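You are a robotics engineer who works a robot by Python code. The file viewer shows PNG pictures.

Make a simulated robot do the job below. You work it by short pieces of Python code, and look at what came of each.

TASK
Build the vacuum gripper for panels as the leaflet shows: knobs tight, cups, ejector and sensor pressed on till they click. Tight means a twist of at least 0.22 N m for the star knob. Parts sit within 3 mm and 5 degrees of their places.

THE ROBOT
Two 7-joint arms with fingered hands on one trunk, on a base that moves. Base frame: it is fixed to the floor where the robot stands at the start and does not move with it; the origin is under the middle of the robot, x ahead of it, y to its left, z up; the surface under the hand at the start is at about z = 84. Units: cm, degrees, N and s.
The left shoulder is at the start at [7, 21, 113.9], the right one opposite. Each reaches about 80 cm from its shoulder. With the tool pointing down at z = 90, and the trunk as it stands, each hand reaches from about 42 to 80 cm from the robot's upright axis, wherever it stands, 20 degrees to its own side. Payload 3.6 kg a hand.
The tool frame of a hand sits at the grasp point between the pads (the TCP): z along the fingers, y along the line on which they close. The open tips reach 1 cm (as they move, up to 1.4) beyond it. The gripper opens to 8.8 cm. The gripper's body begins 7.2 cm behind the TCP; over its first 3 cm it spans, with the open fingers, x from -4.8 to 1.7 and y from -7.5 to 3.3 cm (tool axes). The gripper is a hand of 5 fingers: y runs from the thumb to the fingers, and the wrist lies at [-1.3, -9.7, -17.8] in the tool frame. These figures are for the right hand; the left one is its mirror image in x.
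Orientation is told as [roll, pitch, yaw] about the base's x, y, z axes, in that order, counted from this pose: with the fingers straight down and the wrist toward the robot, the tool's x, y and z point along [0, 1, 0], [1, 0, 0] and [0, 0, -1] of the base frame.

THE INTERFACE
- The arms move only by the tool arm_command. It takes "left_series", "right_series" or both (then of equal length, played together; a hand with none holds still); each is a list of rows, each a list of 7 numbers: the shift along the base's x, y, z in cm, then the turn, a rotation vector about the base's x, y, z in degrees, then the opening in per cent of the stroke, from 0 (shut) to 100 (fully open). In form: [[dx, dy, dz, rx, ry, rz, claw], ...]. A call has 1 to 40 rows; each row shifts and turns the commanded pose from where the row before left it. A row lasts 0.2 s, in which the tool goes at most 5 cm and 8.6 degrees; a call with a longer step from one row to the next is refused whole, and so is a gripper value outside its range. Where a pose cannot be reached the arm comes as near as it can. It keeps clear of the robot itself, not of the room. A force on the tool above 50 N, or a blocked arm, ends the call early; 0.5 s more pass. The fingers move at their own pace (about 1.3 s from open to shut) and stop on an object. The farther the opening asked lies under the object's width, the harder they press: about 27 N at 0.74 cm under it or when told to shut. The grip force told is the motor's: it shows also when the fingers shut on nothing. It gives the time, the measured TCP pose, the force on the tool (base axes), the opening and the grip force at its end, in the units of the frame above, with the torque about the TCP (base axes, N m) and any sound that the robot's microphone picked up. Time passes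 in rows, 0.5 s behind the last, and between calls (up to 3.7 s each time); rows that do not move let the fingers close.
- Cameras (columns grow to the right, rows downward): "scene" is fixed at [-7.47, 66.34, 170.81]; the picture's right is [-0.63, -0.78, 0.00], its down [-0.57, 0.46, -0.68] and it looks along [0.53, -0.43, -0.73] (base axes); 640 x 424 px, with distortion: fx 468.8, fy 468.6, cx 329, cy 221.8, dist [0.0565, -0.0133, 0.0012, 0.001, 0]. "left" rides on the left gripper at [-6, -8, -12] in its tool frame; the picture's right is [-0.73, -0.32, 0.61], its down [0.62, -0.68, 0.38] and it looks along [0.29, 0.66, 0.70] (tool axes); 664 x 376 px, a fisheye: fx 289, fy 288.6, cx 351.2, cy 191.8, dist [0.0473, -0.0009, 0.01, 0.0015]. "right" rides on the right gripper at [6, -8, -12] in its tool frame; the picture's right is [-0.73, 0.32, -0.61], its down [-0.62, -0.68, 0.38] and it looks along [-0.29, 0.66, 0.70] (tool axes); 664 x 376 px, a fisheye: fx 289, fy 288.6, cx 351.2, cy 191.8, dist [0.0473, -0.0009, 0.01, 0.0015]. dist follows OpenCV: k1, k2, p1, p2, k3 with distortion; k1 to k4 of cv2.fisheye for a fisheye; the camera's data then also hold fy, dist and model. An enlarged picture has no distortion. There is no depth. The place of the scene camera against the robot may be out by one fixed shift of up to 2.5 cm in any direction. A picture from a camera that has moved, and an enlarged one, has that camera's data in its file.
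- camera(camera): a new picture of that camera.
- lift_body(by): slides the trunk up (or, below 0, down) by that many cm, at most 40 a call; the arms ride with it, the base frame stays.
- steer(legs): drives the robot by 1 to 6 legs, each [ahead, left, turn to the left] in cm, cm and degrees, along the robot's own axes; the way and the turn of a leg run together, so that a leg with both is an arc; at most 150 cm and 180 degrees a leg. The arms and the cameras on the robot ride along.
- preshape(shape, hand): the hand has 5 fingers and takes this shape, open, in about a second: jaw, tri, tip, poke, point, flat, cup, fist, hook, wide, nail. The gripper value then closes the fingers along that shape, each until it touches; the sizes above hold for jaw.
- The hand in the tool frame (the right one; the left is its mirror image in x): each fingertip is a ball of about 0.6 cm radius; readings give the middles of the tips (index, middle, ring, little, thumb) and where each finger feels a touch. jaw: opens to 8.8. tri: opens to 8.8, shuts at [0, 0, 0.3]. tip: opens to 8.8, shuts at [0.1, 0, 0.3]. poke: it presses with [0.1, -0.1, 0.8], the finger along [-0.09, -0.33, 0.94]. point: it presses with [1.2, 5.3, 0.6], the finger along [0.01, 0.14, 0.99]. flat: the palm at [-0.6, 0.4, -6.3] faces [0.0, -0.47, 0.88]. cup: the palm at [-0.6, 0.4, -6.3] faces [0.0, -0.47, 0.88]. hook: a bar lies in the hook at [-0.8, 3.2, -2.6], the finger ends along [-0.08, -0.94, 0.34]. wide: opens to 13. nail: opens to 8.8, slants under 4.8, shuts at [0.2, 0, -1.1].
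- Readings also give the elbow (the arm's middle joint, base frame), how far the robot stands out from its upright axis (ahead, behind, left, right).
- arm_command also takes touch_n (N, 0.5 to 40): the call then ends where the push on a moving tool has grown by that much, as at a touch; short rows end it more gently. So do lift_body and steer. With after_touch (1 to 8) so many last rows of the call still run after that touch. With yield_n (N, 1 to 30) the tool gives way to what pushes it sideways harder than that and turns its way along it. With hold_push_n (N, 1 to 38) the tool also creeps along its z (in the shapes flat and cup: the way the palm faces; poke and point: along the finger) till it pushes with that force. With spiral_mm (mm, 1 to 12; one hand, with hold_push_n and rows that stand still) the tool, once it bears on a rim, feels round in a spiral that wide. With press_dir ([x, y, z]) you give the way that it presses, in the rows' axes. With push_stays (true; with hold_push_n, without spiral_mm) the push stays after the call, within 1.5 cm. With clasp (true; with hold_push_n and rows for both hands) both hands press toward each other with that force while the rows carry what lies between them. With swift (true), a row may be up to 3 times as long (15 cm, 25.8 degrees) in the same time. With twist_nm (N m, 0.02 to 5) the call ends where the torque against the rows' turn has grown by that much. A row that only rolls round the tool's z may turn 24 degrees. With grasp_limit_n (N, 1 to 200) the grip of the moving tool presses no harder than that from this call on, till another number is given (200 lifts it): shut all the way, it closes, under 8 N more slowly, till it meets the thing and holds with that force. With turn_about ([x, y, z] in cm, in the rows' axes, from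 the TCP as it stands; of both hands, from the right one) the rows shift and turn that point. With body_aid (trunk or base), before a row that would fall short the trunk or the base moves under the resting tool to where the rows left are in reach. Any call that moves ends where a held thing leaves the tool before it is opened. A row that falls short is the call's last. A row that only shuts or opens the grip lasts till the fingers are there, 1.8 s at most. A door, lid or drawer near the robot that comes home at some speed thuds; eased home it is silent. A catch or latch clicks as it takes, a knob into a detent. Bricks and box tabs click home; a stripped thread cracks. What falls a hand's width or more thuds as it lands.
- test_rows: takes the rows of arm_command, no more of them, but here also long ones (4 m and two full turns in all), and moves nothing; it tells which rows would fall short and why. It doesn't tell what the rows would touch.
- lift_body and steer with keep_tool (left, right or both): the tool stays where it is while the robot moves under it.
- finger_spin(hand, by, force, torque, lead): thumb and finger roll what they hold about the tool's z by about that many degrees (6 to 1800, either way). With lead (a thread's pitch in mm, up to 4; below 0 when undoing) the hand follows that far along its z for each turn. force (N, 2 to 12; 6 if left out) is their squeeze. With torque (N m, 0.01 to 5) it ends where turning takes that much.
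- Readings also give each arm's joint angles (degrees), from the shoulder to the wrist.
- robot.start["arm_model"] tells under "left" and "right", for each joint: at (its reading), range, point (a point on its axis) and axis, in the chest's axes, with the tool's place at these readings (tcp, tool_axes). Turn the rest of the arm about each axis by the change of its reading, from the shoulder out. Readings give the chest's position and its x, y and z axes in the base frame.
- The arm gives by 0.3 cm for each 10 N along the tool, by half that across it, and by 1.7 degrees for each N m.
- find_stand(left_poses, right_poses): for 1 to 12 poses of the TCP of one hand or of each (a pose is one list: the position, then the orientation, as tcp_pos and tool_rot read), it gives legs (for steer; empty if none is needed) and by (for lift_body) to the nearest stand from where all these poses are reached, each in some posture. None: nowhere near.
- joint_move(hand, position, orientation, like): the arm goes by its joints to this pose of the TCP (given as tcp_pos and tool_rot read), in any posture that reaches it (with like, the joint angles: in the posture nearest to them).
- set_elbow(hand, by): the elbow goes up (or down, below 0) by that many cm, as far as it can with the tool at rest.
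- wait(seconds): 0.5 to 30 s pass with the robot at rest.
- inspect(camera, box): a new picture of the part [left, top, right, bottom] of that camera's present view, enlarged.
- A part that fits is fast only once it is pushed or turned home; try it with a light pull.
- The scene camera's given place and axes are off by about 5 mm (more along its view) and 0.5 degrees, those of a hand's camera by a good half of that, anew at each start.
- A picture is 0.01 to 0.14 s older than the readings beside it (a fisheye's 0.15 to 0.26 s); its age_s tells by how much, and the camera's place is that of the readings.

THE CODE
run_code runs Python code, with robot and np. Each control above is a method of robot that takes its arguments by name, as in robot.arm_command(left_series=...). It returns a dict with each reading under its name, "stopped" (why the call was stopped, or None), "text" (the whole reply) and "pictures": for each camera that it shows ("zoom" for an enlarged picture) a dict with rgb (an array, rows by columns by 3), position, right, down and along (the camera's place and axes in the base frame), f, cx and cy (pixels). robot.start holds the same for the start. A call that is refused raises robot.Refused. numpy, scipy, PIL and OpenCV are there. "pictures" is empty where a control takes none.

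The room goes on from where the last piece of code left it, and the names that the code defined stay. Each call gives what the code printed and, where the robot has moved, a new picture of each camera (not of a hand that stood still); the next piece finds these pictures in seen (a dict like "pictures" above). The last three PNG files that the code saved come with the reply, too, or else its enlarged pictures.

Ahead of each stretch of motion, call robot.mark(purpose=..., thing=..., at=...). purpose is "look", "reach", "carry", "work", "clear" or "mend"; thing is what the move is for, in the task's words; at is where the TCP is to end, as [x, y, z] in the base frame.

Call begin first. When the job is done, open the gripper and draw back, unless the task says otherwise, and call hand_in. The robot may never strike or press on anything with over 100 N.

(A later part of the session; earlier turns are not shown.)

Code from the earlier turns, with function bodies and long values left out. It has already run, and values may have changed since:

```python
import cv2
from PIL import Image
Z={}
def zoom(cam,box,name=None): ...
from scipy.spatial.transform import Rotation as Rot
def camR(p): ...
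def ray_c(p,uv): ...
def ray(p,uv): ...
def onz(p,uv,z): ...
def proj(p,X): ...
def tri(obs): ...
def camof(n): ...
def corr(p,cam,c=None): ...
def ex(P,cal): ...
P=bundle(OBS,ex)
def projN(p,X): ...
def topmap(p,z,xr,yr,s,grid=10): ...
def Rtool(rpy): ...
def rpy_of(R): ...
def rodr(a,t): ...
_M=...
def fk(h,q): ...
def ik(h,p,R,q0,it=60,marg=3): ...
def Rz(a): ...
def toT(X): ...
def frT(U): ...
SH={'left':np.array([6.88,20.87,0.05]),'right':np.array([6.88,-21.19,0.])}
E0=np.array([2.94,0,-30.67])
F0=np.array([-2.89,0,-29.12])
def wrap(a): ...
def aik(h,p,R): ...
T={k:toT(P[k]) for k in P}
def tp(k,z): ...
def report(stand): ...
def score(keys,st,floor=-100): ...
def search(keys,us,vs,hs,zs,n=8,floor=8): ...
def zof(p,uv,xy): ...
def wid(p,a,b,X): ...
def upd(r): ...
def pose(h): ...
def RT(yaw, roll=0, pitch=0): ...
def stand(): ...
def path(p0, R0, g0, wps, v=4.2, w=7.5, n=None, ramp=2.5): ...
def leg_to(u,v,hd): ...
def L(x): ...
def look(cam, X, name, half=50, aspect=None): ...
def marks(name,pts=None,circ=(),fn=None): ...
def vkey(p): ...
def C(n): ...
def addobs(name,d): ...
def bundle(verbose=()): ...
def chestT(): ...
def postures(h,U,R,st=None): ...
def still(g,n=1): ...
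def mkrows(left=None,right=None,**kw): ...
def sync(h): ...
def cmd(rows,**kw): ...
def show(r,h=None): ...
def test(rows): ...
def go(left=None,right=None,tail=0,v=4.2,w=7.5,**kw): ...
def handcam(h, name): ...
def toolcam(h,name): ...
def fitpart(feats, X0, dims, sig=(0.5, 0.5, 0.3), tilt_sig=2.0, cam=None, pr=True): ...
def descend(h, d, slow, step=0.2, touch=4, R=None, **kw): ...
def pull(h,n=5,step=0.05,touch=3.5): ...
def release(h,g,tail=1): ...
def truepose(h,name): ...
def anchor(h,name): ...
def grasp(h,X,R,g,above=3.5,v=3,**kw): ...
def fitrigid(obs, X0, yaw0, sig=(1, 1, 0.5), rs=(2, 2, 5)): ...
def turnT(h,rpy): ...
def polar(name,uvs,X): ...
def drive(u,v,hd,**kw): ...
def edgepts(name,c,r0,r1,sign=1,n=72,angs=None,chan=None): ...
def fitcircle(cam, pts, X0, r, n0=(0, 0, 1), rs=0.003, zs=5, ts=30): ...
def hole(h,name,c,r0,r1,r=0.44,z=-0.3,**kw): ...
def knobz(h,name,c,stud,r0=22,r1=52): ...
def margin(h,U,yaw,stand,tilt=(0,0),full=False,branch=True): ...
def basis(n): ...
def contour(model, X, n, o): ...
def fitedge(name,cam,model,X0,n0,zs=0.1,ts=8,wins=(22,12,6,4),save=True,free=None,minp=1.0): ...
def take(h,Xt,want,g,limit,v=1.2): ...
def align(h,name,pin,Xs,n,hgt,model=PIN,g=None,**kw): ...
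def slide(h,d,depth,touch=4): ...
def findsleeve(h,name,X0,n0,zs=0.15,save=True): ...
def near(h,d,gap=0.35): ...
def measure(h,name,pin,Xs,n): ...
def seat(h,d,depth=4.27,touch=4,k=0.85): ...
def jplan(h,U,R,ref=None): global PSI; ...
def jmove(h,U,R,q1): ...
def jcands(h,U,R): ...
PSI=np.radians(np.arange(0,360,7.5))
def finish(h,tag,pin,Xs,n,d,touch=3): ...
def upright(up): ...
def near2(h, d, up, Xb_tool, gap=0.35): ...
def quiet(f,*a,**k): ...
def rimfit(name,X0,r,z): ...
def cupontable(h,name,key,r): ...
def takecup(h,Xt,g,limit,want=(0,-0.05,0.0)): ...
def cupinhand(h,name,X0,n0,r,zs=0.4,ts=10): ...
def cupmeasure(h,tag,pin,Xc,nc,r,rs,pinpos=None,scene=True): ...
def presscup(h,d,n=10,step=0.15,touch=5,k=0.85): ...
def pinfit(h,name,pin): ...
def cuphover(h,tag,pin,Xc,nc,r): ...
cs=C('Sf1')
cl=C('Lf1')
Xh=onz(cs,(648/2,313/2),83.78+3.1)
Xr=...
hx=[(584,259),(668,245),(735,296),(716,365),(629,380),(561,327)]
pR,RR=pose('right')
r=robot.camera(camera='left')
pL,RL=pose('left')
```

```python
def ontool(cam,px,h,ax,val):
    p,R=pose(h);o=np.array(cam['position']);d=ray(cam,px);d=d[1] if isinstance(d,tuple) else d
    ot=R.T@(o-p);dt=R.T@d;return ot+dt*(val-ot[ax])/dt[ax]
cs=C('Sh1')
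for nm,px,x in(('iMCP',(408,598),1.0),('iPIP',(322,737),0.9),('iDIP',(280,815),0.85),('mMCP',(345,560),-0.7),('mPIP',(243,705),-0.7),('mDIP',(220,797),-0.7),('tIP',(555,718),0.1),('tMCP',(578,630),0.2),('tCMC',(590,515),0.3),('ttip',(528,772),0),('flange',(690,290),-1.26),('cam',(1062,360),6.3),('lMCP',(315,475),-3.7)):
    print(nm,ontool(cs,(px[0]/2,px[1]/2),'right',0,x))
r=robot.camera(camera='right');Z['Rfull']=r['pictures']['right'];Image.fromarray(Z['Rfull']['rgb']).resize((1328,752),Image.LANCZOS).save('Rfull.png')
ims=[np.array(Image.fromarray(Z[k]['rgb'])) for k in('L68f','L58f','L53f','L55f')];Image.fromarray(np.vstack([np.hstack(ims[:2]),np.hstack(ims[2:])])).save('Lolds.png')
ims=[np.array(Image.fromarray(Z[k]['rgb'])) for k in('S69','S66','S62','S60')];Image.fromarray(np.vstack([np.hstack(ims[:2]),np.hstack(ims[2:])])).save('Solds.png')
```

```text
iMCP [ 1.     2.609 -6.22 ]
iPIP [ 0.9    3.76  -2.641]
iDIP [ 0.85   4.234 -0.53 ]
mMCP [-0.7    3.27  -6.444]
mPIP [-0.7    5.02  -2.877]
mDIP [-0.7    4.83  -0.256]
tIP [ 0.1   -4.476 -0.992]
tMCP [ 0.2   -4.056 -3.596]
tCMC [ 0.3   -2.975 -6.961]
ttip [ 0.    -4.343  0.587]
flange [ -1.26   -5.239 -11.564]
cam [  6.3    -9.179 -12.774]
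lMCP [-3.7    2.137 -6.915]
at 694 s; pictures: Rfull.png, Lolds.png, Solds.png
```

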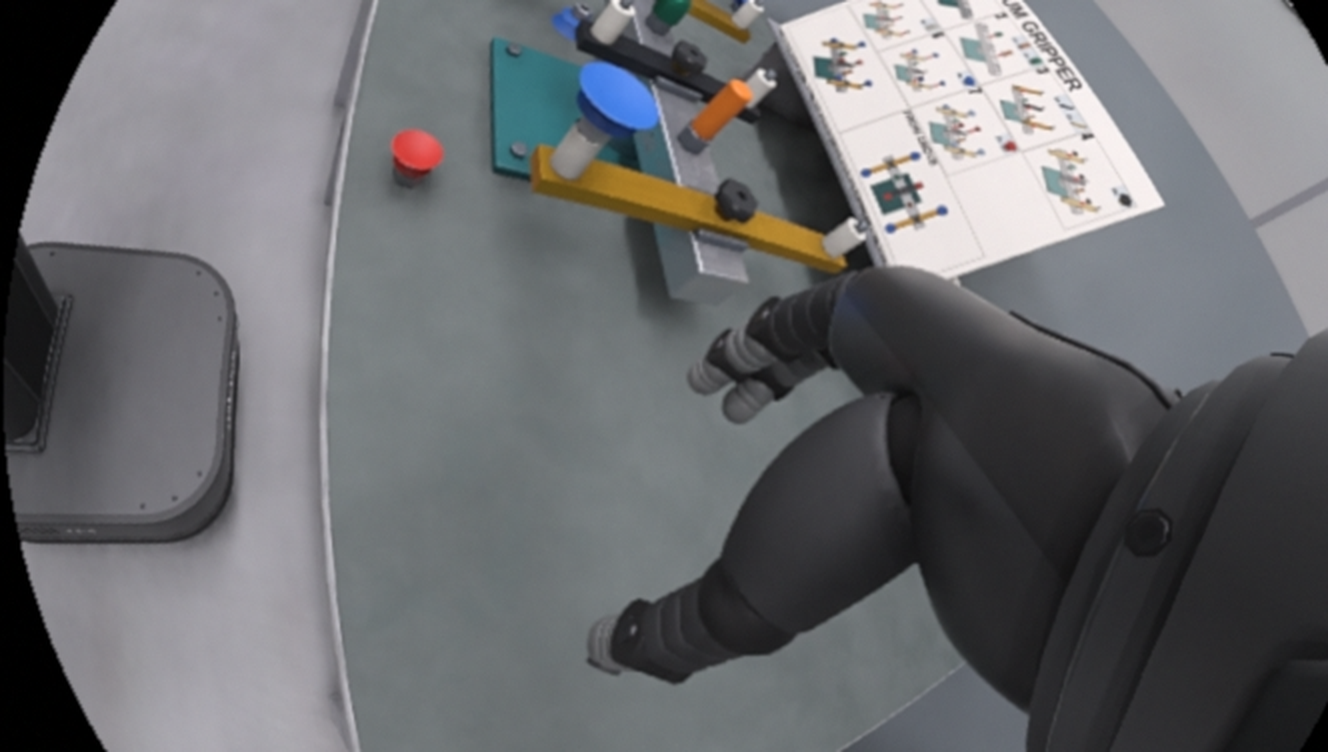

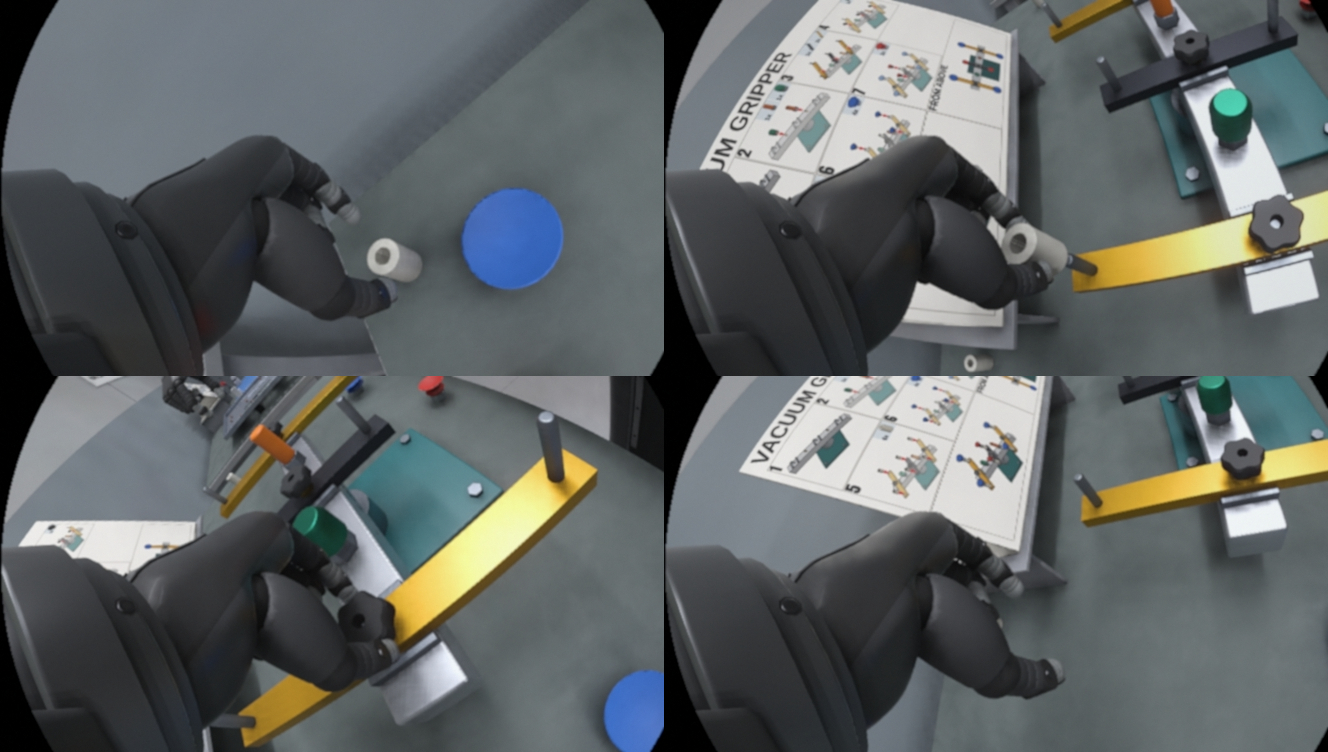

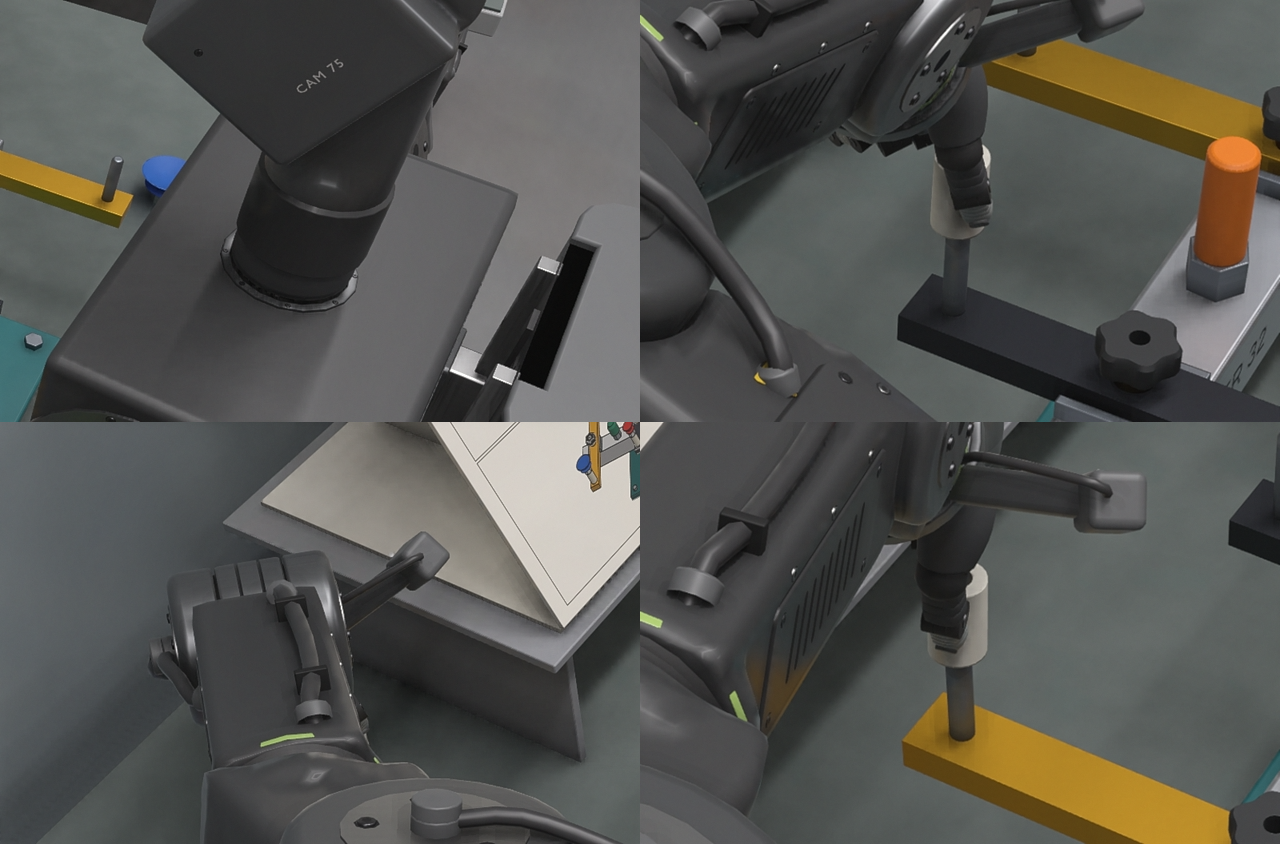

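```python
def handspheres(w=3.0,h='left'):
    y=w/2+0.6;e=y-2.1
    ch=[[(0,y,.3,.55),(-.2,2.75+e*.85,-.8,.65),(-.5,3.2+e*.5,-2.8,.75),(-1,2.5,-6.3,.85)],
        [(0,-y,.3,.6),(-.1,-2.75-e*.8,-1.1,.75),(-.2,-3-e*.5,-3.7,.95),(-.25,-3-e*.3,-5.2,1.3),(-.3,-3,-7,1.1)],
        [(.7,2.7,-6.4,.85),(.75,1.8,-2.6,.75),(.8,-.3,-2.9,.7),(.78,-.22,-4.33,.55)],
        [(2.2,2.5,-6.6,.85),(2.1,1.3,-3.1,.75),(2,-.7,-3.6,.7),(2,-.63,-5,.55)],
        [(3.8,2.2,-6.9,.85),(3.5,.9,-4.2,.75),(3.2,-.6,-4.4,.65),(3,-.63,-5.6,.55)]]
    for x in(-.4,1.3,3.2): ch.append([(x,1.7,-6.9,1.5),(1.26+(x-1.3)*.6,-4.3,-10.4,1.7)])
    ch.append([(-1.5,-6.5,-13,.8),(-6.3,-9,-12.8,.8)]);ch.append([(-6.3,-9,-12.8,1.9)]*2)
    ch.append([(1.26,-6.3,-13.2,3.3),(1.26,-9.7,-17.8,4.0)]);ch.append([(1.26,-9.7,-17.8,5.6)]*2)
    t=np.linspace(0,2*np.pi,13);ch.append([(1.26+2.4*np.cos(a),-5.2+2.4*.8*np.sin(a),-11.6-2.4*.6*np.sin(a),.9) for a in t])
    S=[];ids=[]
    for j,c in enumerate(ch):
        c=np.array(c,float)
        for a,b in zip(c[:-1],c[1:]):
            m=max(int(np.linalg.norm(b[:3]-a[:3])/0.5),1)
            for s in np.linspace(0,1,m+1): S.append(a+(b-a)*s);ids.append(j)
    S=np.array(S)
    if h=='right': S[:,0]*=-1
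    return S,np.array(ids)
HN=['index','thumb','middle','ring','little','palm','palm','palm','bracket','camera','neck','wrist','flange']
BOX={'table':((19.5,91),(-75,47),(80,83.78)),'beam':((43.25,47.9),(-36,7.4),(88.1,92.4)),'barL':((30.3,60.7),(1.45,4.35),(92.7,94.12)),'barM':((35.2,55.7),(-15.6,-12.6),(92.7,94.12)),'barR':((30.3,60.7),(-32.6,-29.7),(92.7,94.12)),'plate':((31.3,59.7),(-23.3,-4.9),(83,85.6)),'shelf':((66,91),(-37,8.8),(83,121))}
CYL={'LN':((32.3,2.87),1.1,(94,98.4)),'MN':((37.2,-14.0),1.1,(94,98.4)),'LF':((58.7,2.7),1.1,(94,98.4)),'MF':((53.6,-14.25),1.1,(94,98.4)),'RF':((58.6,-31.2),1.1,(94,98.4)),'RN':((32.2,-31.1),2.6,(94,100.7)),'knobL':((45.5,2.87),2,(94,96.4)),'green':((45.5,-5.6),1.6,(92,97.2)),'orange':((45.5,-22.5),1.2,(92,99.6)),'redB':((24.5,-25.2),1.9,(83,87)),'blueB':((52,38.05),2.6,(83,87))}
def sdist(X,skip=(),extra={}):
    D={}
    for k,b in BOX.items():
        if k in skip: continue
        b=np.array(b,float);q=np.abs(X-b.mean(1))-(b[:,1]-b[:,0])/2;D[k]=np.linalg.norm(np.maximum(q,0),axis=1)+np.minimum(q.max(1),0)
    for k,(c,r,(z0,z1)) in {**CYL,**extra}.items():
        if k in skip: continue
        q=np.c_[np.linalg.norm(X[:,:2]-c,axis=1)-r,np.abs(X[:,2]-(z0+z1)/2)-(z1-z0)/2];D[k]=np.linalg.norm(np.maximum(q,0),axis=1)+np.minimum(q.max(1),0)
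    return D
def clearance(U,Rt,HS,top=3,**kw):
    S,ids=HS;X=U+S[:,:3]@Rt.T;D=sdist(X,**kw);o=[(round(float((d-S[:,3]).min()),2),k,HN[ids[(d-S[:,3]).argmin()]]) for k,d in D.items()];o.sort();return o[:top]
def side(phi,theta,var,rho=0):
    # table-frame tool axes: z at azimuth phi, theta below the horizon; var=+1: y to the left of z
    z=np.array([np.cos(np.radians(phi))*np.cos(np.radians(theta)),np.sin(np.radians(phi))*np.cos(np.radians(theta)),-np.sin(np.radians(theta))])
    y=var*np.array([-np.sin(np.radians(phi)),np.cos(np.radians(phi)),0]);R=np.c_[np.cross(y,z),y,z];hz=np.array([z[0],z[1],0]);hz/=np.linalg.norm(hz)
    return Rot.from_rotvec(hz*rho,degrees=True).as_matrix()@R
HS3=handspheres(3.0);G=np.array([41.73,3.76,86.35]);res=[]
for var in(1,-1):
  for phi in range(-90,1,5):
    for th in range(15,66,5):
      for rho in(-10,0,10):
        Rt=side(phi,th,var,rho);U=G-Rt@[0,0,.3];c=clearance(U,Rt,HS3);res.append((c[0][0],var,phi,th,rho,c))
for var in(1,-1):
  for rho in(0,-10,10):
    for x in sorted([r_ for r_ in res if r_[1]==var and r_[4]==rho],reverse=True)[:5]: print(x)
    print()
```

```text
(0.55, 1, 0, 25, 0, [(0.55, 'table', 'little'), (0.68, 'barL', 'flange'), (1.72, 'beam', 'thumb')])
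(0.4, 1, -40, 25, 0, [(0.4, 'beam', 'index'), (0.41, 'LN', 'camera'), (0.42, 'barL', 'flange')])
(0.15, 1, -45, 25, 0, [(0.15, 'beam', 'index'), (0.55, 'table', 'little'), (0.6, 'LN', 'camera')])
(0.07, 1, 0, 20, 0, [(0.07, 'table', 'little'), (1.4, 'barL', 'flange'), (1.72, 'beam', 'thumb')])
(0.07, 1, -5, 20, 0, [(0.07, 'table', 'little'), (0.73, 'barL', 'flange'), (1.65, 'beam', 'index')])

(0.28, 1, -45, 25, -10, [(0.28, 'LN', 'camera'), (0.4, 'beam', 'index'), (0.41, 'table', 'little')])
(0.2, 1, -50, 25, -10, [(0.2, 'beam', 'index'), (0.41, 'table', 'little'), (0.99, 'LN', 'camera')])
(0.01, 1, -55, 25, -10, [(0.01, 'beam', 'index'), (0.41, 'table', 'little'), (1.77, 'LN', 'camera')])
(-0.03, 1, -50, 30, -10, [(-0.03, 'beam', 'index'), (0.42, 'LN', 'camera'), (0.89, 'table', 'little')])
(-0.05, 1, -45, 35, -10, [(-0.05, 'beam', 'index'), (0.1, 'LN', 'camera'), (0.67, 'barL', 'flange')])

(0.73, 1, 0, 25, 10, [(0.73, 'table', 'little'), (1.18, 'barL', 'palm'), (1.46, 'plate', 'flange')])
(0.73, 1, -5, 25, 10, [(0.73, 'table', 'little'), (1.16, 'barL', 'flange'), (1.38, 'beam', 'index')])
(0.59, 1, -10, 25, 10, [(0.59, 'barL', 'flange'), (0.73, 'table', 'little'), (1.26, 'beam', 'index')])
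(0.49, 1, 0, 30, 10, [(0.49, 'barL', 'palm'), (1.21, 'table', 'little'), (1.51, 'beam', 'index')])
(0.48, 1, -30, 25, 10, [(0.48, 'barL', 'flange'), (0.55, 'beam', 'index'), (0.73, 'table', 'little')])

(0.33, -1, -45, 25, 0, [(0.33, 'barL', 'little'), (0.5, 'table', 'camera'), (0.53, 'beam', 'thumb')])
(0.33, -1, -50, 25, 0, [(0.33, 'beam', 'thumb'), (0.5, 'table', 'camera'), (0.61, 'barL', 'little')])
(0.14, -1, -55, 25, 0, [(0.14, 'beam', 'thumb'), (0.5, 'table', 'camera'), (0.83, 'barL', 'little')])
(0.13, -1, -50, 30, 0, [(0.13, 'barL', 'little'), (0.16, 'beam', 'thumb'), (1.76, 'table', 'camera')])
(-0.02, -1, -40, 25, 0, [(-0.02, 'barL', 'little'), (0.5, 'table', 'camera'), (0.71, 'beam', 'thumb')])

(0.2, -1, -50, 35, -10, [(0.2, 'beam', 'thumb'), (0.25, 'barL', 'little'), (1.42, 'table', 'camera')])
(0.18, -1, -40, 30, -10, [(0.18, 'table', 'camera'), (0.31, 'barL', 'little'), (0.89, 'beam', 'thumb')])
(0.18, -1, -45, 30, -10, [(0.18, 'table', 'camera'), (0.51, 'barL', 'little'), (0.67, 'beam', 'thumb')])
(0.18, -1, -50, 30, -10, [(0.18, 'table', 'camera'), (0.45, 'beam', 'thumb'), (0.66, 'barL', 'little')])
(0.18, -1, -55, 30, -10, [(0.18, 'table', 'camera'), (0.23, 'beam', 'thumb'), (0.79, 'barL', 'little')])

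(0.33, -1, -45, 20, 10, [(0.33, 'beam', 'thumb'), (0.43, 'barL', 'little'), (0.82, 'table', 'camera')])
(0.2, -1, -50, 20, 10, [(0.2, 'beam', 'thumb'), (0.82, 'table', 'camera'), (0.84, 'barL', 'little')])
(0.08, -1, -50, 25, 10, [(0.08, 'beam', 'thumb'), (0.24, 'barL', 'little'), (1.66, 'table', 'index')])
(0.07, -1, -40, 20, 10, [(0.07, 'barL', 'little'), (0.49, 'beam', 'thumb'), (0.82, 'table', 'camera')])
(0.04, -1, -55, 20, 10, [(0.04, 'beam', 'thumb'), (0.82, 'table', 'camera'), (1.14, 'barL', 'little')])
at 694 s; pictures: none, as the robot has not moved
```

```python
print(_M['left']['lo'],_M['left']['hi'],SH,E0,F0,len(PSI))
BOX['plate']=((31.3,59.7),(-23.3,-4.9),(83,85.0));CYL['bolt']=((33.45,-7.08),0.9,(84,85.6))
HSS={'left':handspheres(3.0),'right':handspheres(3.0,'right')}
for h,var in(('left',1),('right',-1),('right',1),('left',-1)):
  res=[]
  for phi in range(-90,61,5):
    for th in range(20,66,5):
      for rho in(-10,0,10):
        Rt=side(phi,th,var,rho);U=G-Rt@[0,0,.3];c=clearance(U,Rt,HSS[h]);res.append((c[0][0],h,var,phi,th,rho,c))
  for x in sorted([r_ for r_ in res if r_[5]==0],reverse=True)[:6]: print(x)
  for x in sorted([r_ for r_ in res if r_[5]!=0],reverse=True)[:3]: print(x)
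  print()
```

```text
[ -66.  -23. -147.    2. -164.  -81. -172.] [170. 147. 147. 144. 164.  81. 172.] {'left': array([ 6.88, 20.87,  0.05]), 'right': array([  6.88, -21.19,   0.  ])} [  2.94   0.   -30.67] [ -2.89   0.   -29.12] 48
(0.55, 'left', 1, 20, 25, 0, [(0.55, 'table', 'little'), (0.64, 'barM', 'wrist'), (1.13, 'barL', 'palm')])
(0.55, 'left', 1, 15, 25, 0, [(0.55, 'table', 'little'), (1.04, 'barL', 'palm'), (1.36, 'beam', 'thumb')])
(0.55, 'left', 1, 10, 25, 0, [(0.55, 'table', 'little'), (0.93, 'barL', 'palm'), (1.5, 'beam', 'thumb')])
(0.55, 'left', 1, 5, 25, 0, [(0.55, 'table', 'little'), (0.8, 'barL', 'palm'), (1.6, 'beam', 'thumb')])
(0.55, 'left', 1, 0, 25, 0, [(0.55, 'table', 'little'), (0.68, 'barL', 'flange'), (1.72, 'beam', 'thumb')])
(0.4, 'left', 1, -40, 25, 0, [(0.4, 'beam', 'index'), (0.41, 'LN', 'camera'), (0.42, 'barL', 'flange')])
(0.73, 'left', 1, 15, 25, 10, [(0.73, 'table', 'little'), (0.82, 'bolt', 'flange'), (1.05, 'plate', 'flange')])
(0.73, 'left', 1, 10, 25, 10, [(0.73, 'table', 'little'), (1.09, 'plate', 'flange'), (1.19, 'barL', 'palm')])
(0.73, 'left', 1, 5, 25, 10, [(0.73, 'table', 'little'), (1.18, 'barL', 'palm'), (1.48, 'plate', 'flange')])

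(0.94, 'right', -1, -25, 30, 0, [(0.94, 'barL', 'palm'), (0.96, 'beam', 'thumb'), (1.04, 'table', 'little')])
(0.83, 'right', -1, -20, 30, 0, [(0.83, 'barL', 'palm'), (1.04, 'table', 'little'), (1.15, 'beam', 'thumb')])
(0.75, 'right', -1, -30, 30, 0, [(0.75, 'beam', 'thumb'), (1.04, 'table', 'little'), (1.09, 'barL', 'palm')])
(0.72, 'right', -1, -15, 30, 0, [(0.72, 'barL', 'palm'), (1.04, 'table', 'little'), (1.32, 'beam', 'thumb')])
(0.6, 'right', -1, -10, 30, 0, [(0.6, 'barL', 'palm'), (1.04, 'table', 'little'), (1.46, 'beam', 'thumb')])
(0.56, 'right', -1, -35, 30, 0, [(0.56, 'beam', 'thumb'), (1.04, 'table', 'little'), (1.32, 'barL', 'palm')])
(1.03, 'right', -1, -30, 30, -10, [(1.03, 'barL', 'index'), (1.07, 'beam', 'thumb'), (1.21, 'table', 'little')])
(0.92, 'right', -1, -25, 30, -10, [(0.92, 'barL', 'palm'), (1.21, 'table', 'little'), (1.25, 'beam', 'thumb')])
(0.86, 'right', -1, -35, 30, -10, [(0.86, 'beam', 'thumb'), (1.21, 'barL', 'index'), (1.21, 'table', 'little')])

(0.5, 'right', 1, -50, 25, 0, [(0.5, 'table', 'camera'), (0.61, 'beam', 'index'), (0.7, 'barL', 'flange')])
(0.42, 'right', 1, -55, 25, 0, [(0.42, 'beam', 'index'), (0.5, 'table', 'camera'), (1.41, 'barL', 'little')])
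(0.32, 'right', 1, -60, 25, 0, [(0.32, 'beam', 'index'), (0.5, 'table', 'camera'), (1.54, 'barL', 'little')])
(0.22, 'right', 1, -50, 30, 0, [(0.22, 'barL', 'flange'), (0.4, 'beam', 'index'), (0.79, 'LN', 'flange')])
(0.2, 'right', 1, -55, 30, 0, [(0.2, 'beam', 'index'), (0.99, 'barL', 'little'), (1.6, 'LN', 'flange')])
(0.12, 'right', 1, -65, 25, 0, [(0.12, 'beam', 'middle'), (0.5, 'table', 'camera'), (1.66, 'barL', 'little')])
(0.82, 'right', 1, -45, 20, -10, [(0.82, 'table', 'camera'), (0.83, 'barL', 'flange'), (1.1, 'beam', 'middle')])
(0.82, 'right', 1, -50, 20, -10, [(0.82, 'beam', 'middle'), (0.82, 'table', 'camera'), (1.77, 'barL', 'flange')])
(0.66, 'right', 1, -50, 25, -10, [(0.66, 'beam', 'middle'), (1.48, 'barL', 'flange'), (1.66, 'table', 'index')])

(0.33, 'left', -1, -45, 25, 0, [(0.33, 'barL', 'little'), (0.5, 'table', 'camera'), (0.53, 'beam', 'thumb')])
(0.33, 'left', -1, -50, 25, 0, [(0.33, 'beam', 'thumb'), (0.5, 'table', 'camera'), (0.61, 'barL', 'little')])
(0.18, 'left', -1, 60, 25, 0, [(0.18, 'beam', 'index'), (0.5, 'table', 'camera'), (0.57, 'barL', 'little')])
(0.14, 'left', -1, -55, 25, 0, [(0.14, 'beam', 'thumb'), (0.5, 'table', 'camera'), (0.83, 'barL', 'little')])
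(0.13, 'left', -1, -50, 30, 0, [(0.13, 'barL', 'little'), (0.16, 'beam', 'thumb'), (1.76, 'table', 'camera')])
(-0.02, 'left', -1, -40, 25, 0, [(-0.02, 'barL', 'little'), (0.5, 'table', 'camera'), (0.71, 'beam', 'thumb')])
(0.55, 'left', -1, 55, 20, 10, [(0.55, 'beam', 'middle'), (0.82, 'table', 'camera'), (0.98, 'barL', 'flange')])
(0.39, 'left', -1, 55, 25, 10, [(0.39, 'beam', 'middle'), (0.64, 'barL', 'flange'), (0.96, 'LN', 'flange')])
(0.33, 'left', -1, -45, 20, 10, [(0.33, 'beam', 'thumb'), (0.43, 'barL', 'little'), (0.82, 'table', 'camera')])
at 694 s; pictures: none, as the robot has not moved
```

```python
def armopts(h,U,Rt,st,n=1):
    Rb=Rz(st[2]);c=np.array([st[0],st[1],st[3]]);a=aik(h,Rb.T@(U-c),Rb.T@Rt)
    if a is None: return []
    Q,mg,el,W=a;E=el@Rb.T+c;Ww=Rb@W+c;out=[]
    for i in np.argsort(-mg)[:40]:
        if mg[i]<0: break
        X=E[i]+(Ww-E[i])*np.linspace(0,1,12)[:,None];cl=min(d.min() for d in sdist(X).values())-4.8
        body=max(abs(el[i][1])-17,el[i][0]-13)-5   # elbow against the trunk
        if cl>0.5 and body>0: out.append((round(mg[i]),Q[i].round(0).tolist(),E[i].round(0).tolist(),round(cl,1),round(body,1)))
    return out[:n]
GL=np.array([32.28,2.95,97.55+0.55])
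for st in [(-13.8,-17.3,0.1,113.3),(-13.8,-17.3,0.1,104),(-24,-22,0,113.3),(-24,-30,0,113.3),(-24,-30,0,104)]:
    print(st)
    for phi,th in((0,26),(10,26),(-42,25)):
        Rt=side(phi,th,1);print(' pick',phi,armopts('left',G-Rt@[0,0,.3],Rt,st))
    for phi in(-60,-40,-20,0,20,40):
        Rt=side(phi,-26,-1);U=GL-Rt@[0,0,.3];print(' place',phi,armopts('left',U,Rt,st),clearance(U,Rt,handspheres(2.0),top=3))
```

```text
(-13.8, -17.3, 0.1, 113.3)
 pick 0 [(0, [9.0, 8.0, -25.0, 110.0, -50.0, -81.0, 133.0], [0.0, 7.0, 84.0], np.float64(2.1), np.float64(2.1))]
 pick 10 []
 pick -42 [(27, [-2.0, 10.0, 2.0, 117.0, 10.0, -45.0, 76.0], [-5.0, 9.0, 83.0], np.float64(2.7), np.float64(4.2))]
 place -60 [] [(-0.08, 'LN', 'thumb'), (1.01, 'table', 'camera'), (1.92, 'barL', 'index')]
 place -40 [(17, [10.0, 61.0, -28.0, 99.0, -3.0, 64.0, -39.0], [-2.0, 30.0, 98.0], np.float64(2.7), np.float64(24.9))] [(-0.1, 'LN', 'index'), (1.01, 'table', 'camera'), (2.11, 'barL', 'index')]
 place -20 [(30, [-10.0, 54.0, -10.0, 114.0, -5.0, 41.0, -47.0], [-7.0, 28.0, 95.0], np.float64(2.7), np.float64(23.4))] [(-0.12, 'LN', 'index'), (1.01, 'table', 'camera'), (1.86, 'barL', 'index')]
 place 0 [(19, [15.0, 74.0, -55.0, 125.0, -111.0, -43.0, 56.0], [-3.0, 32.0, 103.0], np.float64(3.7), np.float64(27.6))] [(-0.13, 'LN', 'index'), (1.01, 'table', 'camera'), (1.74, 'barL', 'index')]
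 place 20 [(13, [-21.0, 15.0, -2.0, 131.0, 118.0, -8.0, 153.0], [-15.0, 11.0, 85.0], np.float64(5.0), np.float64(6.6))] [(-0.13, 'LN', 'index'), (1.01, 'table', 'camera'), (2.0, 'barL', 'thumb')]
 place 40 [(13, [-19.0, 4.0, -11.0, 131.0, -89.0, -11.0, -22.0], [-14.0, 5.0, 84.0], np.float64(5.0), np.float64(0.6))] [(-0.12, 'LN', 'index'), (1.01, 'table', 'camera'), (2.17, 'barL', 'thumb')]
(-13.8, -17.3, 0.1, 104)
 pick 0 []
 pick 10 []
 pick -42 [(17, [8.0, 24.0, -5.0, 127.0, 10.0, -61.0, 92.0], [-0.0, 16.0, 77.0], np.float64(0.8), np.float64(11.0))]
 place -60 [(1, [34.0, 62.0, -38.0, 93.0, -2.0, 80.0, -19.0], [4.0, 30.0, 92.0], np.float64(2.7), np.float64(25.0))] [(-0.08, 'LN', 'thumb'), (1.01, 'table', 'camera'), (1.92, 'barL', 'index')]
 place -40 [(25, [10.0, 65.0, -17.0, 110.0, -2.0, 56.0, -27.0], [-2.0, 31.0, 91.0], np.float64(2.7), np.float64(26.4))] [(-0.1, 'LN', 'index'), (1.01, 'table', 'camera'), (2.11, 'barL', 'index')]
 place -20 [(19, [76.0, 86.0, -102.0, 125.0, -130.0, -44.0, 98.0], [-2.0, 34.0, 102.0], np.float64(2.7), np.float64(29.2))] [(-0.12, 'LN', 'index'), (1.01, 'table', 'camera'), (1.86, 'barL', 'index')]
 place 0 [(7, [-6.0, 7.0, 18.0, 137.0, 89.0, -47.0, -156.0], [-7.0, 8.0, 74.0], np.float64(3.7), np.float64(3.6))] [(-0.13, 'LN', 'index'), (1.01, 'table', 'camera'), (1.74, 'barL', 'index')]
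 place 20 [] [(-0.13, 'LN', 'index'), (1.01, 'table', 'camera'), (2.0, 'barL', 'thumb')]
 place 40 [(0, [-10.0, 4.0, -12.0, 144.0, -30.0, -26.0, -82.0], [-9.0, 5.0, 73.0], np.float64(5.0), np.float64(0.5))] [(-0.12, 'LN', 'index'), (1.01, 'table', 'camera'), (2.17, 'barL', 'thumb')]
(-24, -22, 0, 113.3)
 pick 0 [(18, [22.0, 0.0, -9.0, 89.0, -49.0, -63.0, 127.0], [-3.0, -2.0, 86.0], np.float64(2.9), np.float64(2.9))]
 pick 10 [(15, [25.0, -8.0, -4.0, 82.0, -63.0, -66.0, 133.0], [-2.0, -6.0, 87.0], np.float64(2.9), np.float64(4.4))]
 pick -42 [(48, [24.0, 40.0, -29.0, 92.0, 7.0, -33.0, 116.0], [-5.0, 18.0, 92.0], np.float64(3.6), np.float64(17.5))]
 place -60 [] [(-0.08, 'LN', 'thumb'), (1.01, 'table', 'camera'), (1.92, 'barL', 'index')]
 place -40 [(2, [42.0, 54.0, -53.0, 67.0, 2.0, 79.0, -36.0], [-2.0, 22.0, 100.0], np.float64(2.7), np.float64(22.2))] [(-0.1, 'LN', 'index'), (1.01, 'table', 'camera'), (2.11, 'barL', 'index')]
 place -20 [(29, [19.0, 54.0, -29.0, 88.0, -1.0, 52.0, -43.0], [-9.0, 23.0, 96.0], np.float64(2.7), np.float64(22.9))] [(-0.12, 'LN', 'index'), (1.01, 'table', 'camera'), (1.86, 'barL', 'index')]
 place 0 [(41, [29.0, 66.0, -56.0, 103.0, 54.0, 38.0, -98.0], [-9.0, 26.0, 101.0], np.float64(3.7), np.float64(25.9))] [(-0.13, 'LN', 'index'), (1.01, 'table', 'camera'), (1.74, 'barL', 'index')]
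 place 20 [(32, [3.0, 43.0, -20.0, 112.0, -107.0, -17.0, 40.0], [-13.0, 19.0, 90.0], np.float64(5.0), np.float64(18.9))] [(-0.13, 'LN', 'index'), (1.01, 'table', 'camera'), (2.0, 'barL', 'thumb')]
 place 40 [(30, [1.0, 19.0, -12.0, 114.0, -77.0, -19.0, -17.0], [-14.0, 8.0, 84.0], np.float64(5.0), np.float64(8.2))] [(-0.12, 'LN', 'index'), (1.01, 'table', 'camera'), (2.17, 'barL', 'thumb')]
(-24, -30, 0, 113.3)
 pick 0 [(26, [21.0, 3.0, 2.0, 89.0, -42.0, -55.0, 118.0], [-3.0, -7.0, 86.0], np.float64(2.9), np.float64(2.6))]
 pick 10 [(19, [25.0, 0.0, 0.0, 84.0, -53.0, -62.0, 128.0], [-2.0, -9.0, 87.0], np.float64(2.8), np.float64(4.3))]
 pick -42 [(58, [23.0, 47.0, -25.0, 85.0, 23.0, -23.0, 104.0], [-6.0, 12.0, 94.0], np.float64(3.6), np.float64(20.5))]
 place -60 [] [(-0.08, 'LN', 'thumb'), (1.01, 'table', 'camera'), (1.92, 'barL', 'index')]
 place -40 [] [(-0.1, 'LN', 'index'), (1.01, 'table', 'camera'), (2.11, 'barL', 'index')]
 place -20 [(16, [22.0, 59.0, -31.0, 76.0, 3.0, 65.0, -41.0], [-9.0, 16.0, 99.0], np.float64(2.7), np.float64(24.5))] [(-0.12, 'LN', 'index'), (1.01, 'table', 'camera'), (1.86, 'barL', 'index')]
 place 0 [(43, [2.0, 53.0, -10.0, 94.0, 3.0, 38.0, -51.0], [-13.0, 15.0, 95.0], np.float64(3.7), np.float64(23.1))] [(-0.13, 'LN', 'index'), (1.01, 'table', 'camera'), (1.74, 'barL', 'index')]
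 place 20 [(38, [-0.0, 55.0, -16.0, 106.0, -122.0, -24.0, 67.0], [-14.0, 15.0, 95.0], np.float64(5.0), np.float64(23.4))] [(-0.13, 'LN', 'index'), (1.01, 'table', 'camera'), (2.0, 'barL', 'thumb')]
 place 40 [(32, [-2.0, 26.0, -2.0, 112.0, -86.0, -12.0, 2.0], [-15.0, 4.0, 86.0], np.float64(5.0), np.float64(12.1))] [(-0.12, 'LN', 'index'), (1.01, 'table', 'camera'), (2.17, 'barL', 'thumb')]
(-24, -30, 0, 104)
 pick 0 [(18, [28.0, -2.0, 7.0, 98.0, -39.0, -63.0, 101.0], [-0.0, -10.0, 78.0], np.float64(0.6), np.float64(5.9))]
 pick 10 [(3, [35.0, -20.0, 22.0, 93.0, 118.0, 54.0, -79.0], [2.0, -19.0, 82.0], np.float64(0.7), np.float64(7.8))]
 pick -42 [(49, [37.0, 61.0, -39.0, 95.0, 27.0, -31.0, 117.0], [-5.0, 17.0, 92.0], np.float64(3.6), np.float64(24.7))]
 place -60 [] [(-0.08, 'LN', 'thumb'), (1.01, 'table', 'camera'), (1.92, 'barL', 'index')]
 place -40 [] [(-0.1, 'LN', 'index'), (1.01, 'table', 'camera'), (2.11, 'barL', 'index')]
 place -20 [(25, [22.0, 65.0, -22.0, 87.0, 1.0, 56.0, -30.0], [-9.0, 18.0, 92.0], np.float64(2.7), np.float64(26.2))] [(-0.12, 'LN', 'index'), (1.01, 'table', 'camera'), (1.86, 'barL', 'index')]
 place 0 [(39, [25.0, 79.0, -40.0, 105.0, 48.0, 37.0, -76.0], [-12.0, 21.0, 98.0], np.float64(3.7), np.float64(28.6))] [(-0.13, 'LN', 'index'), (1.01, 'table', 'camera'), (1.74, 'barL', 'index')]
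 place 20 [(27, [0.0, 52.0, -1.0, 117.0, -100.0, -6.0, 48.0], [-14.0, 15.0, 85.0], np.float64(5.0), np.float64(23.1))] [(-0.13, 'LN', 'index'), (1.01, 'table', 'camera'), (2.0, 'barL', 'thumb')]
 place 40 [(22, [7.0, 9.0, 12.0, 122.0, 28.0, -21.0, -122.0], [-10.0, -4.0, 74.0], np.float64(5.0), np.float64(4.0))] [(-0.12, 'LN', 'index'), (1.01, 'table', 'camera'), (2.17, 'barL', 'thumb')]
at 694 s; pictures: none, as the robot has not moved
```

```python
HS28=handspheres(2.8);st0=(-13.8,-17.3,0.1,113.3)
for phi in(-50,-45,-40,-35,-30,-25,-20,-15,-10,-5,0,5):
    best=None
    for th in(22,24,26,28):
        for rho in(-5,0,5):
            Rt=side(phi,th,1,rho);U=G-Rt@[0,0,.3]-0.1*np.array([np.cos(np.radians(phi)),np.sin(np.radians(phi)),0]);c=clearance(U,Rt,HS28,top=4)
            if best is None or c[0][0]>best[0][0][0]: best=(c,th,rho,U,Rt)
    c,th,rho,U,Rt=best;print(phi,th,rho,c)
    for st in(st0,(-13.8,-17.3,0.1,120),(-22,-22,0,113.3)): print('     ',st,armopts('left',U,Rt,st))
```

```text
-50 22 -5 [(0.19, 'table', 'little'), (0.2, 'beam', 'index'), (1.51, 'LN', 'camera'), (2.38, 'barL', 'camera')]
      (-13.8, -17.3, 0.1, 113.3) [(30, [-0.0, 13.0, 5.0, 114.0, 30.0, -46.0, 65.0], [-4.0, 11.0, 83.0], np.float64(2.6), np.float64(5.9))]
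      (-13.8, -17.3, 0.1, 120) [(41, [-3.0, 24.0, -6.0, 103.0, 26.0, -28.0, 78.0], [-5.0, 16.0, 92.0], np.float64(4.1), np.float64(10.9))]
      (-22, -22, 0, 113.3) [(51, [20.0, 44.0, -25.0, 93.0, 30.0, -26.0, 99.0], [-5.0, 19.0, 93.0], np.float64(4.2), np.float64(19.2))]
-45 24 -5 [(0.38, 'beam', 'index'), (0.38, 'table', 'little'), (0.54, 'LN', 'camera'), (1.45, 'barL', 'flange')]
      (-13.8, -17.3, 0.1, 113.3) [(28, [0.0, 5.0, 8.0, 116.0, 20.0, -50.0, 65.0], [-4.0, 7.0, 83.0], np.float64(2.9), np.float64(2.0))]
      (-13.8, -17.3, 0.1, 120) [(38, [-3.0, 22.0, -8.0, 106.0, 11.0, -32.0, 91.0], [-6.0, 15.0, 91.0], np.float64(4.0), np.float64(10.2))]
      (-22, -22, 0, 113.3) [(48, [20.0, 43.0, -26.0, 96.0, 18.0, -32.0, 110.0], [-5.0, 19.0, 92.0], np.float64(4.0), np.float64(18.7))]
-40 24 0 [(0.45, 'table', 'little'), (0.52, 'beam', 'index'), (0.64, 'LN', 'camera'), (0.64, 'barL', 'flange')]
      (-13.8, -17.3, 0.1, 113.3) [(27, [-2.0, 9.0, 1.0, 117.0, 6.0, -44.0, 79.0], [-5.0, 9.0, 83.0], np.float64(2.6), np.float64(3.9))]
      (-13.8, -17.3, 0.1, 120) [(37, [-4.0, 21.0, -10.0, 107.0, -8.0, -31.0, 104.0], [-6.0, 14.0, 91.0], np.float64(3.7), np.float64(9.2))]
      (-22, -22, 0, 113.3) [(46, [19.0, 41.0, -26.0, 98.0, 1.0, -35.0, 121.0], [-5.0, 18.0, 91.0], np.float64(3.7), np.float64(17.9))]
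-35 24 5 [(0.4, 'barL', 'flange'), (0.54, 'table', 'little'), (0.59, 'beam', 'index'), (1.43, 'LN', 'camera')]
      (-13.8, -17.3, 0.1, 113.3) [(27, [-4.0, 8.0, -2.0, 117.0, -9.0, -41.0, 87.0], [-6.0, 8.0, 83.0], np.float64(2.0), np.float64(2.8))]
      (-13.8, -17.3, 0.1, 120) [(37, [-4.0, 19.0, -13.0, 107.0, -26.0, -32.0, 117.0], [-6.0, 13.0, 91.0], np.float64(3.0), np.float64(8.2))]
      (-22, -22, 0, 113.3) [(44, [12.0, 23.0, -10.0, 99.0, -5.0, -37.0, 102.0], [-6.0, 10.0, 86.0], np.float64(2.6), np.float64(10.4))]
-30 22 5 [(0.34, 'table', 'little'), (0.57, 'barL', 'flange'), (0.8, 'beam', 'index'), (1.92, 'LN', 'camera')]
      (-13.8, -17.3, 0.1, 113.3) [(27, [-4.0, 6.0, -4.0, 117.0, -20.0, -40.0, 97.0], [-6.0, 7.0, 83.0], np.float64(1.7), np.float64(2.0))]
      (-13.8, -17.3, 0.1, 120) [(38, [-4.0, 17.0, -15.0, 106.0, -37.0, -35.0, 127.0], [-6.0, 12.0, 90.0], np.float64(2.5), np.float64(7.3))]
      (-22, -22, 0, 113.3) [(43, [12.0, 21.0, -11.0, 99.0, -16.0, -38.0, 112.0], [-7.0, 10.0, 86.0], np.float64(2.0), np.float64(9.5))]
-25 22 5 [(0.34, 'table', 'little'), (0.57, 'barL', 'flange'), (1.0, 'beam', 'index'), (2.15, 'LN', 'flange')]
      (-13.8, -17.3, 0.1, 113.3) [(27, [-4.0, 5.0, -7.0, 117.0, -30.0, -43.0, 105.0], [-6.0, 6.0, 83.0], np.float64(1.6), np.float64(1.1))]
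      (-13.8, -17.3, 0.1, 120) [(38, [-4.0, 16.0, -17.0, 106.0, -44.0, -41.0, 133.0], [-6.0, 11.0, 90.0], np.float64(2.4), np.float64(6.4))]
      (-22, -22, 0, 113.3) [(38, [12.0, 20.0, -13.0, 99.0, -24.0, -43.0, 118.0], [-6.0, 9.0, 85.0], np.float64(2.0), np.float64(8.6))]
-20 22 5 [(0.34, 'table', 'little'), (0.53, 'barL', 'flange'), (1.18, 'beam', 'index'), (2.15, 'LN', 'flange')]
      (-13.8, -17.3, 0.1, 113.3) [(28, [-2.0, 9.0, -13.0, 116.0, -39.0, -51.0, 118.0], [-5.0, 8.0, 83.0], np.float64(1.5), np.float64(3.2))]
      (-13.8, -17.3, 0.1, 120) [(34, [-3.0, 14.0, -19.0, 105.0, -49.0, -47.0, 137.0], [-5.0, 10.0, 90.0], np.float64(2.4), np.float64(5.5))]
      (-22, -22, 0, 113.3) [(35, [12.0, 12.0, -9.0, 99.0, -31.0, -45.0, 117.0], [-6.0, 5.0, 85.0], np.float64(1.9), np.float64(5.0))]
-15 22 5 [(0.34, 'table', 'little'), (0.52, 'barL', 'flange'), (1.34, 'beam', 'index'), (2.25, 'LN', 'flange')]
      (-13.8, -17.3, 0.1, 113.3) [(25, [-1.0, 8.0, -15.0, 115.0, -46.0, -56.0, 123.0], [-4.0, 7.0, 83.0], np.float64(1.3), np.float64(2.2))]
      (-13.8, -17.3, 0.1, 120) [(30, [-3.0, 7.0, -15.0, 104.0, -55.0, -47.0, 136.0], [-6.0, 7.0, 89.0], np.float64(2.4), np.float64(1.8))]
      (-22, -22, 0, 113.3) [(31, [13.0, 11.0, -11.0, 98.0, -38.0, -50.0, 122.0], [-6.0, 4.0, 84.0], np.float64(1.7), np.float64(4.0))]
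-10 22 5 [(0.34, 'table', 'little'), (0.58, 'barL', 'flange'), (1.48, 'beam', 'index'), (2.42, 'LN', 'flange')]
      (-13.8, -17.3, 0.1, 113.3) [(20, [1.0, 6.0, -17.0, 113.0, 128.0, 61.0, -53.0], [-4.0, 6.0, 83.0], np.float64(1.2), np.float64(1.2))]
      (-13.8, -17.3, 0.1, 120) [(28, [-2.0, 5.0, -17.0, 102.0, -60.0, -53.0, 139.0], [-5.0, 6.0, 89.0], np.float64(2.4), np.float64(0.8))]
      (-22, -22, 0, 113.3) [(27, [14.0, 9.0, -12.0, 97.0, -44.0, -54.0, 126.0], [-5.0, 3.0, 85.0], np.float64(1.5), np.float64(2.9))]
-5 24 5 [(0.54, 'table', 'little'), (0.74, 'barL', 'flange'), (1.59, 'beam', 'index'), (2.35, 'LN', 'palm')]
      (-13.8, -17.3, 0.1, 113.3) [(13, [3.0, 4.0, -19.0, 111.0, -55.0, -68.0, 127.0], [-2.0, 5.0, 83.0], np.float64(1.4), np.float64(0.1))]
      (-13.8, -17.3, 0.1, 120) [(16, [3.0, 9.0, -24.0, 101.0, -58.0, -65.0, 142.0], [-3.0, 7.0, 90.0], np.float64(2.8), np.float64(2.4))]
      (-22, -22, 0, 113.3) [(20, [16.0, 7.0, -14.0, 95.0, 132.0, 61.0, -52.0], [-4.0, 2.0, 85.0], np.float64(1.9), np.float64(1.9))]
0 26 5 [(0.73, 'table', 'little'), (0.81, 'barL', 'palm'), (1.71, 'beam', 'index'), (2.16, 'LN', 'palm')]
      (-13.8, -17.3, 0.1, 113.3) [(2, [8.0, 8.0, -25.0, 109.0, -55.0, -79.0, 131.0], [0.0, 6.0, 83.0], np.float64(1.5), np.float64(1.7))]
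      (-13.8, -17.3, 0.1, 120) [(9, [5.0, 7.0, -25.0, 99.0, 121.0, 72.0, -38.0], [-2.0, 6.0, 90.0], np.float64(3.2), np.float64(1.2))]
      (-22, -22, 0, 113.3) [(18, [18.0, -0.0, -9.0, 93.0, -54.0, -63.0, 125.0], [-3.0, -2.0, 85.0], np.float64(2.1), np.float64(0.9))]
5 26 5 [(0.73, 'table', 'little'), (0.87, 'barL', 'palm'), (1.81, 'beam', 'thumb'), (2.19, 'plate', 'flange')]
      (-13.8, -17.3, 0.1, 113.3) []
      (-13.8, -17.3, 0.1, 120) [(4, [7.0, 5.0, -26.0, 96.0, 118.0, 77.0, -35.0], [-0.0, 5.0, 90.0], np.float64(3.1), np.float64(0.1))]
      (-22, -22, 0, 113.3) [(16, [19.0, -7.0, -5.0, 90.0, -63.0, -62.0, 126.0], [-3.0, -5.0, 86.0], np.float64(2.0), np.float64(1.5))]
at 694 s; pictures: none, as the robot has not moved
```

```python
def overlay(name,h,HS,sel=None,scale=2):
    cam=C(name);p,R=pose(h);S,ids=HS;X=p+S[:,:3]@R.T;uv=projN(cam,X)*scale;d=(X-cam['position'])@cam['along'];im=np.array(Image.fromarray(Z[name]['rgb']).resize((Z[name]['rgb'].shape[1]*scale,Z[name]['rgb'].shape[0]*scale),Image.LANCZOS))
    for j in np.unique(ids):
        if sel and HN[j] not in sel: continue
        m=np.zeros(im.shape[:2],np.uint8)
        for q,r_,dd in zip(uv[ids==j],S[ids==j,3],d[ids==j]): cv2.circle(m,(int(q[0]),int(q[1])),int(r_*cam['f']*scale/dd),255,-1)
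        cv2.drawContours(im,cv2.findContours(m,cv2.RETR_EXTERNAL,cv2.CHAIN_APPROX_NONE)[0],-1,[(255,255,0),(0,255,255),(255,0,255),(0,255,0)][j%4],1)
    Image.fromarray(im).save(name+'.png')
look('scene',pR+RR@np.array([0,-5,-10]),'Sh1',70);overlay('Sh1','right',handspheres(7.1,'right'));overlay('Sh2','left',handspheres(2.2))
```

```text
at 694 s; pictures: Sh1.png, Sh2.png
```

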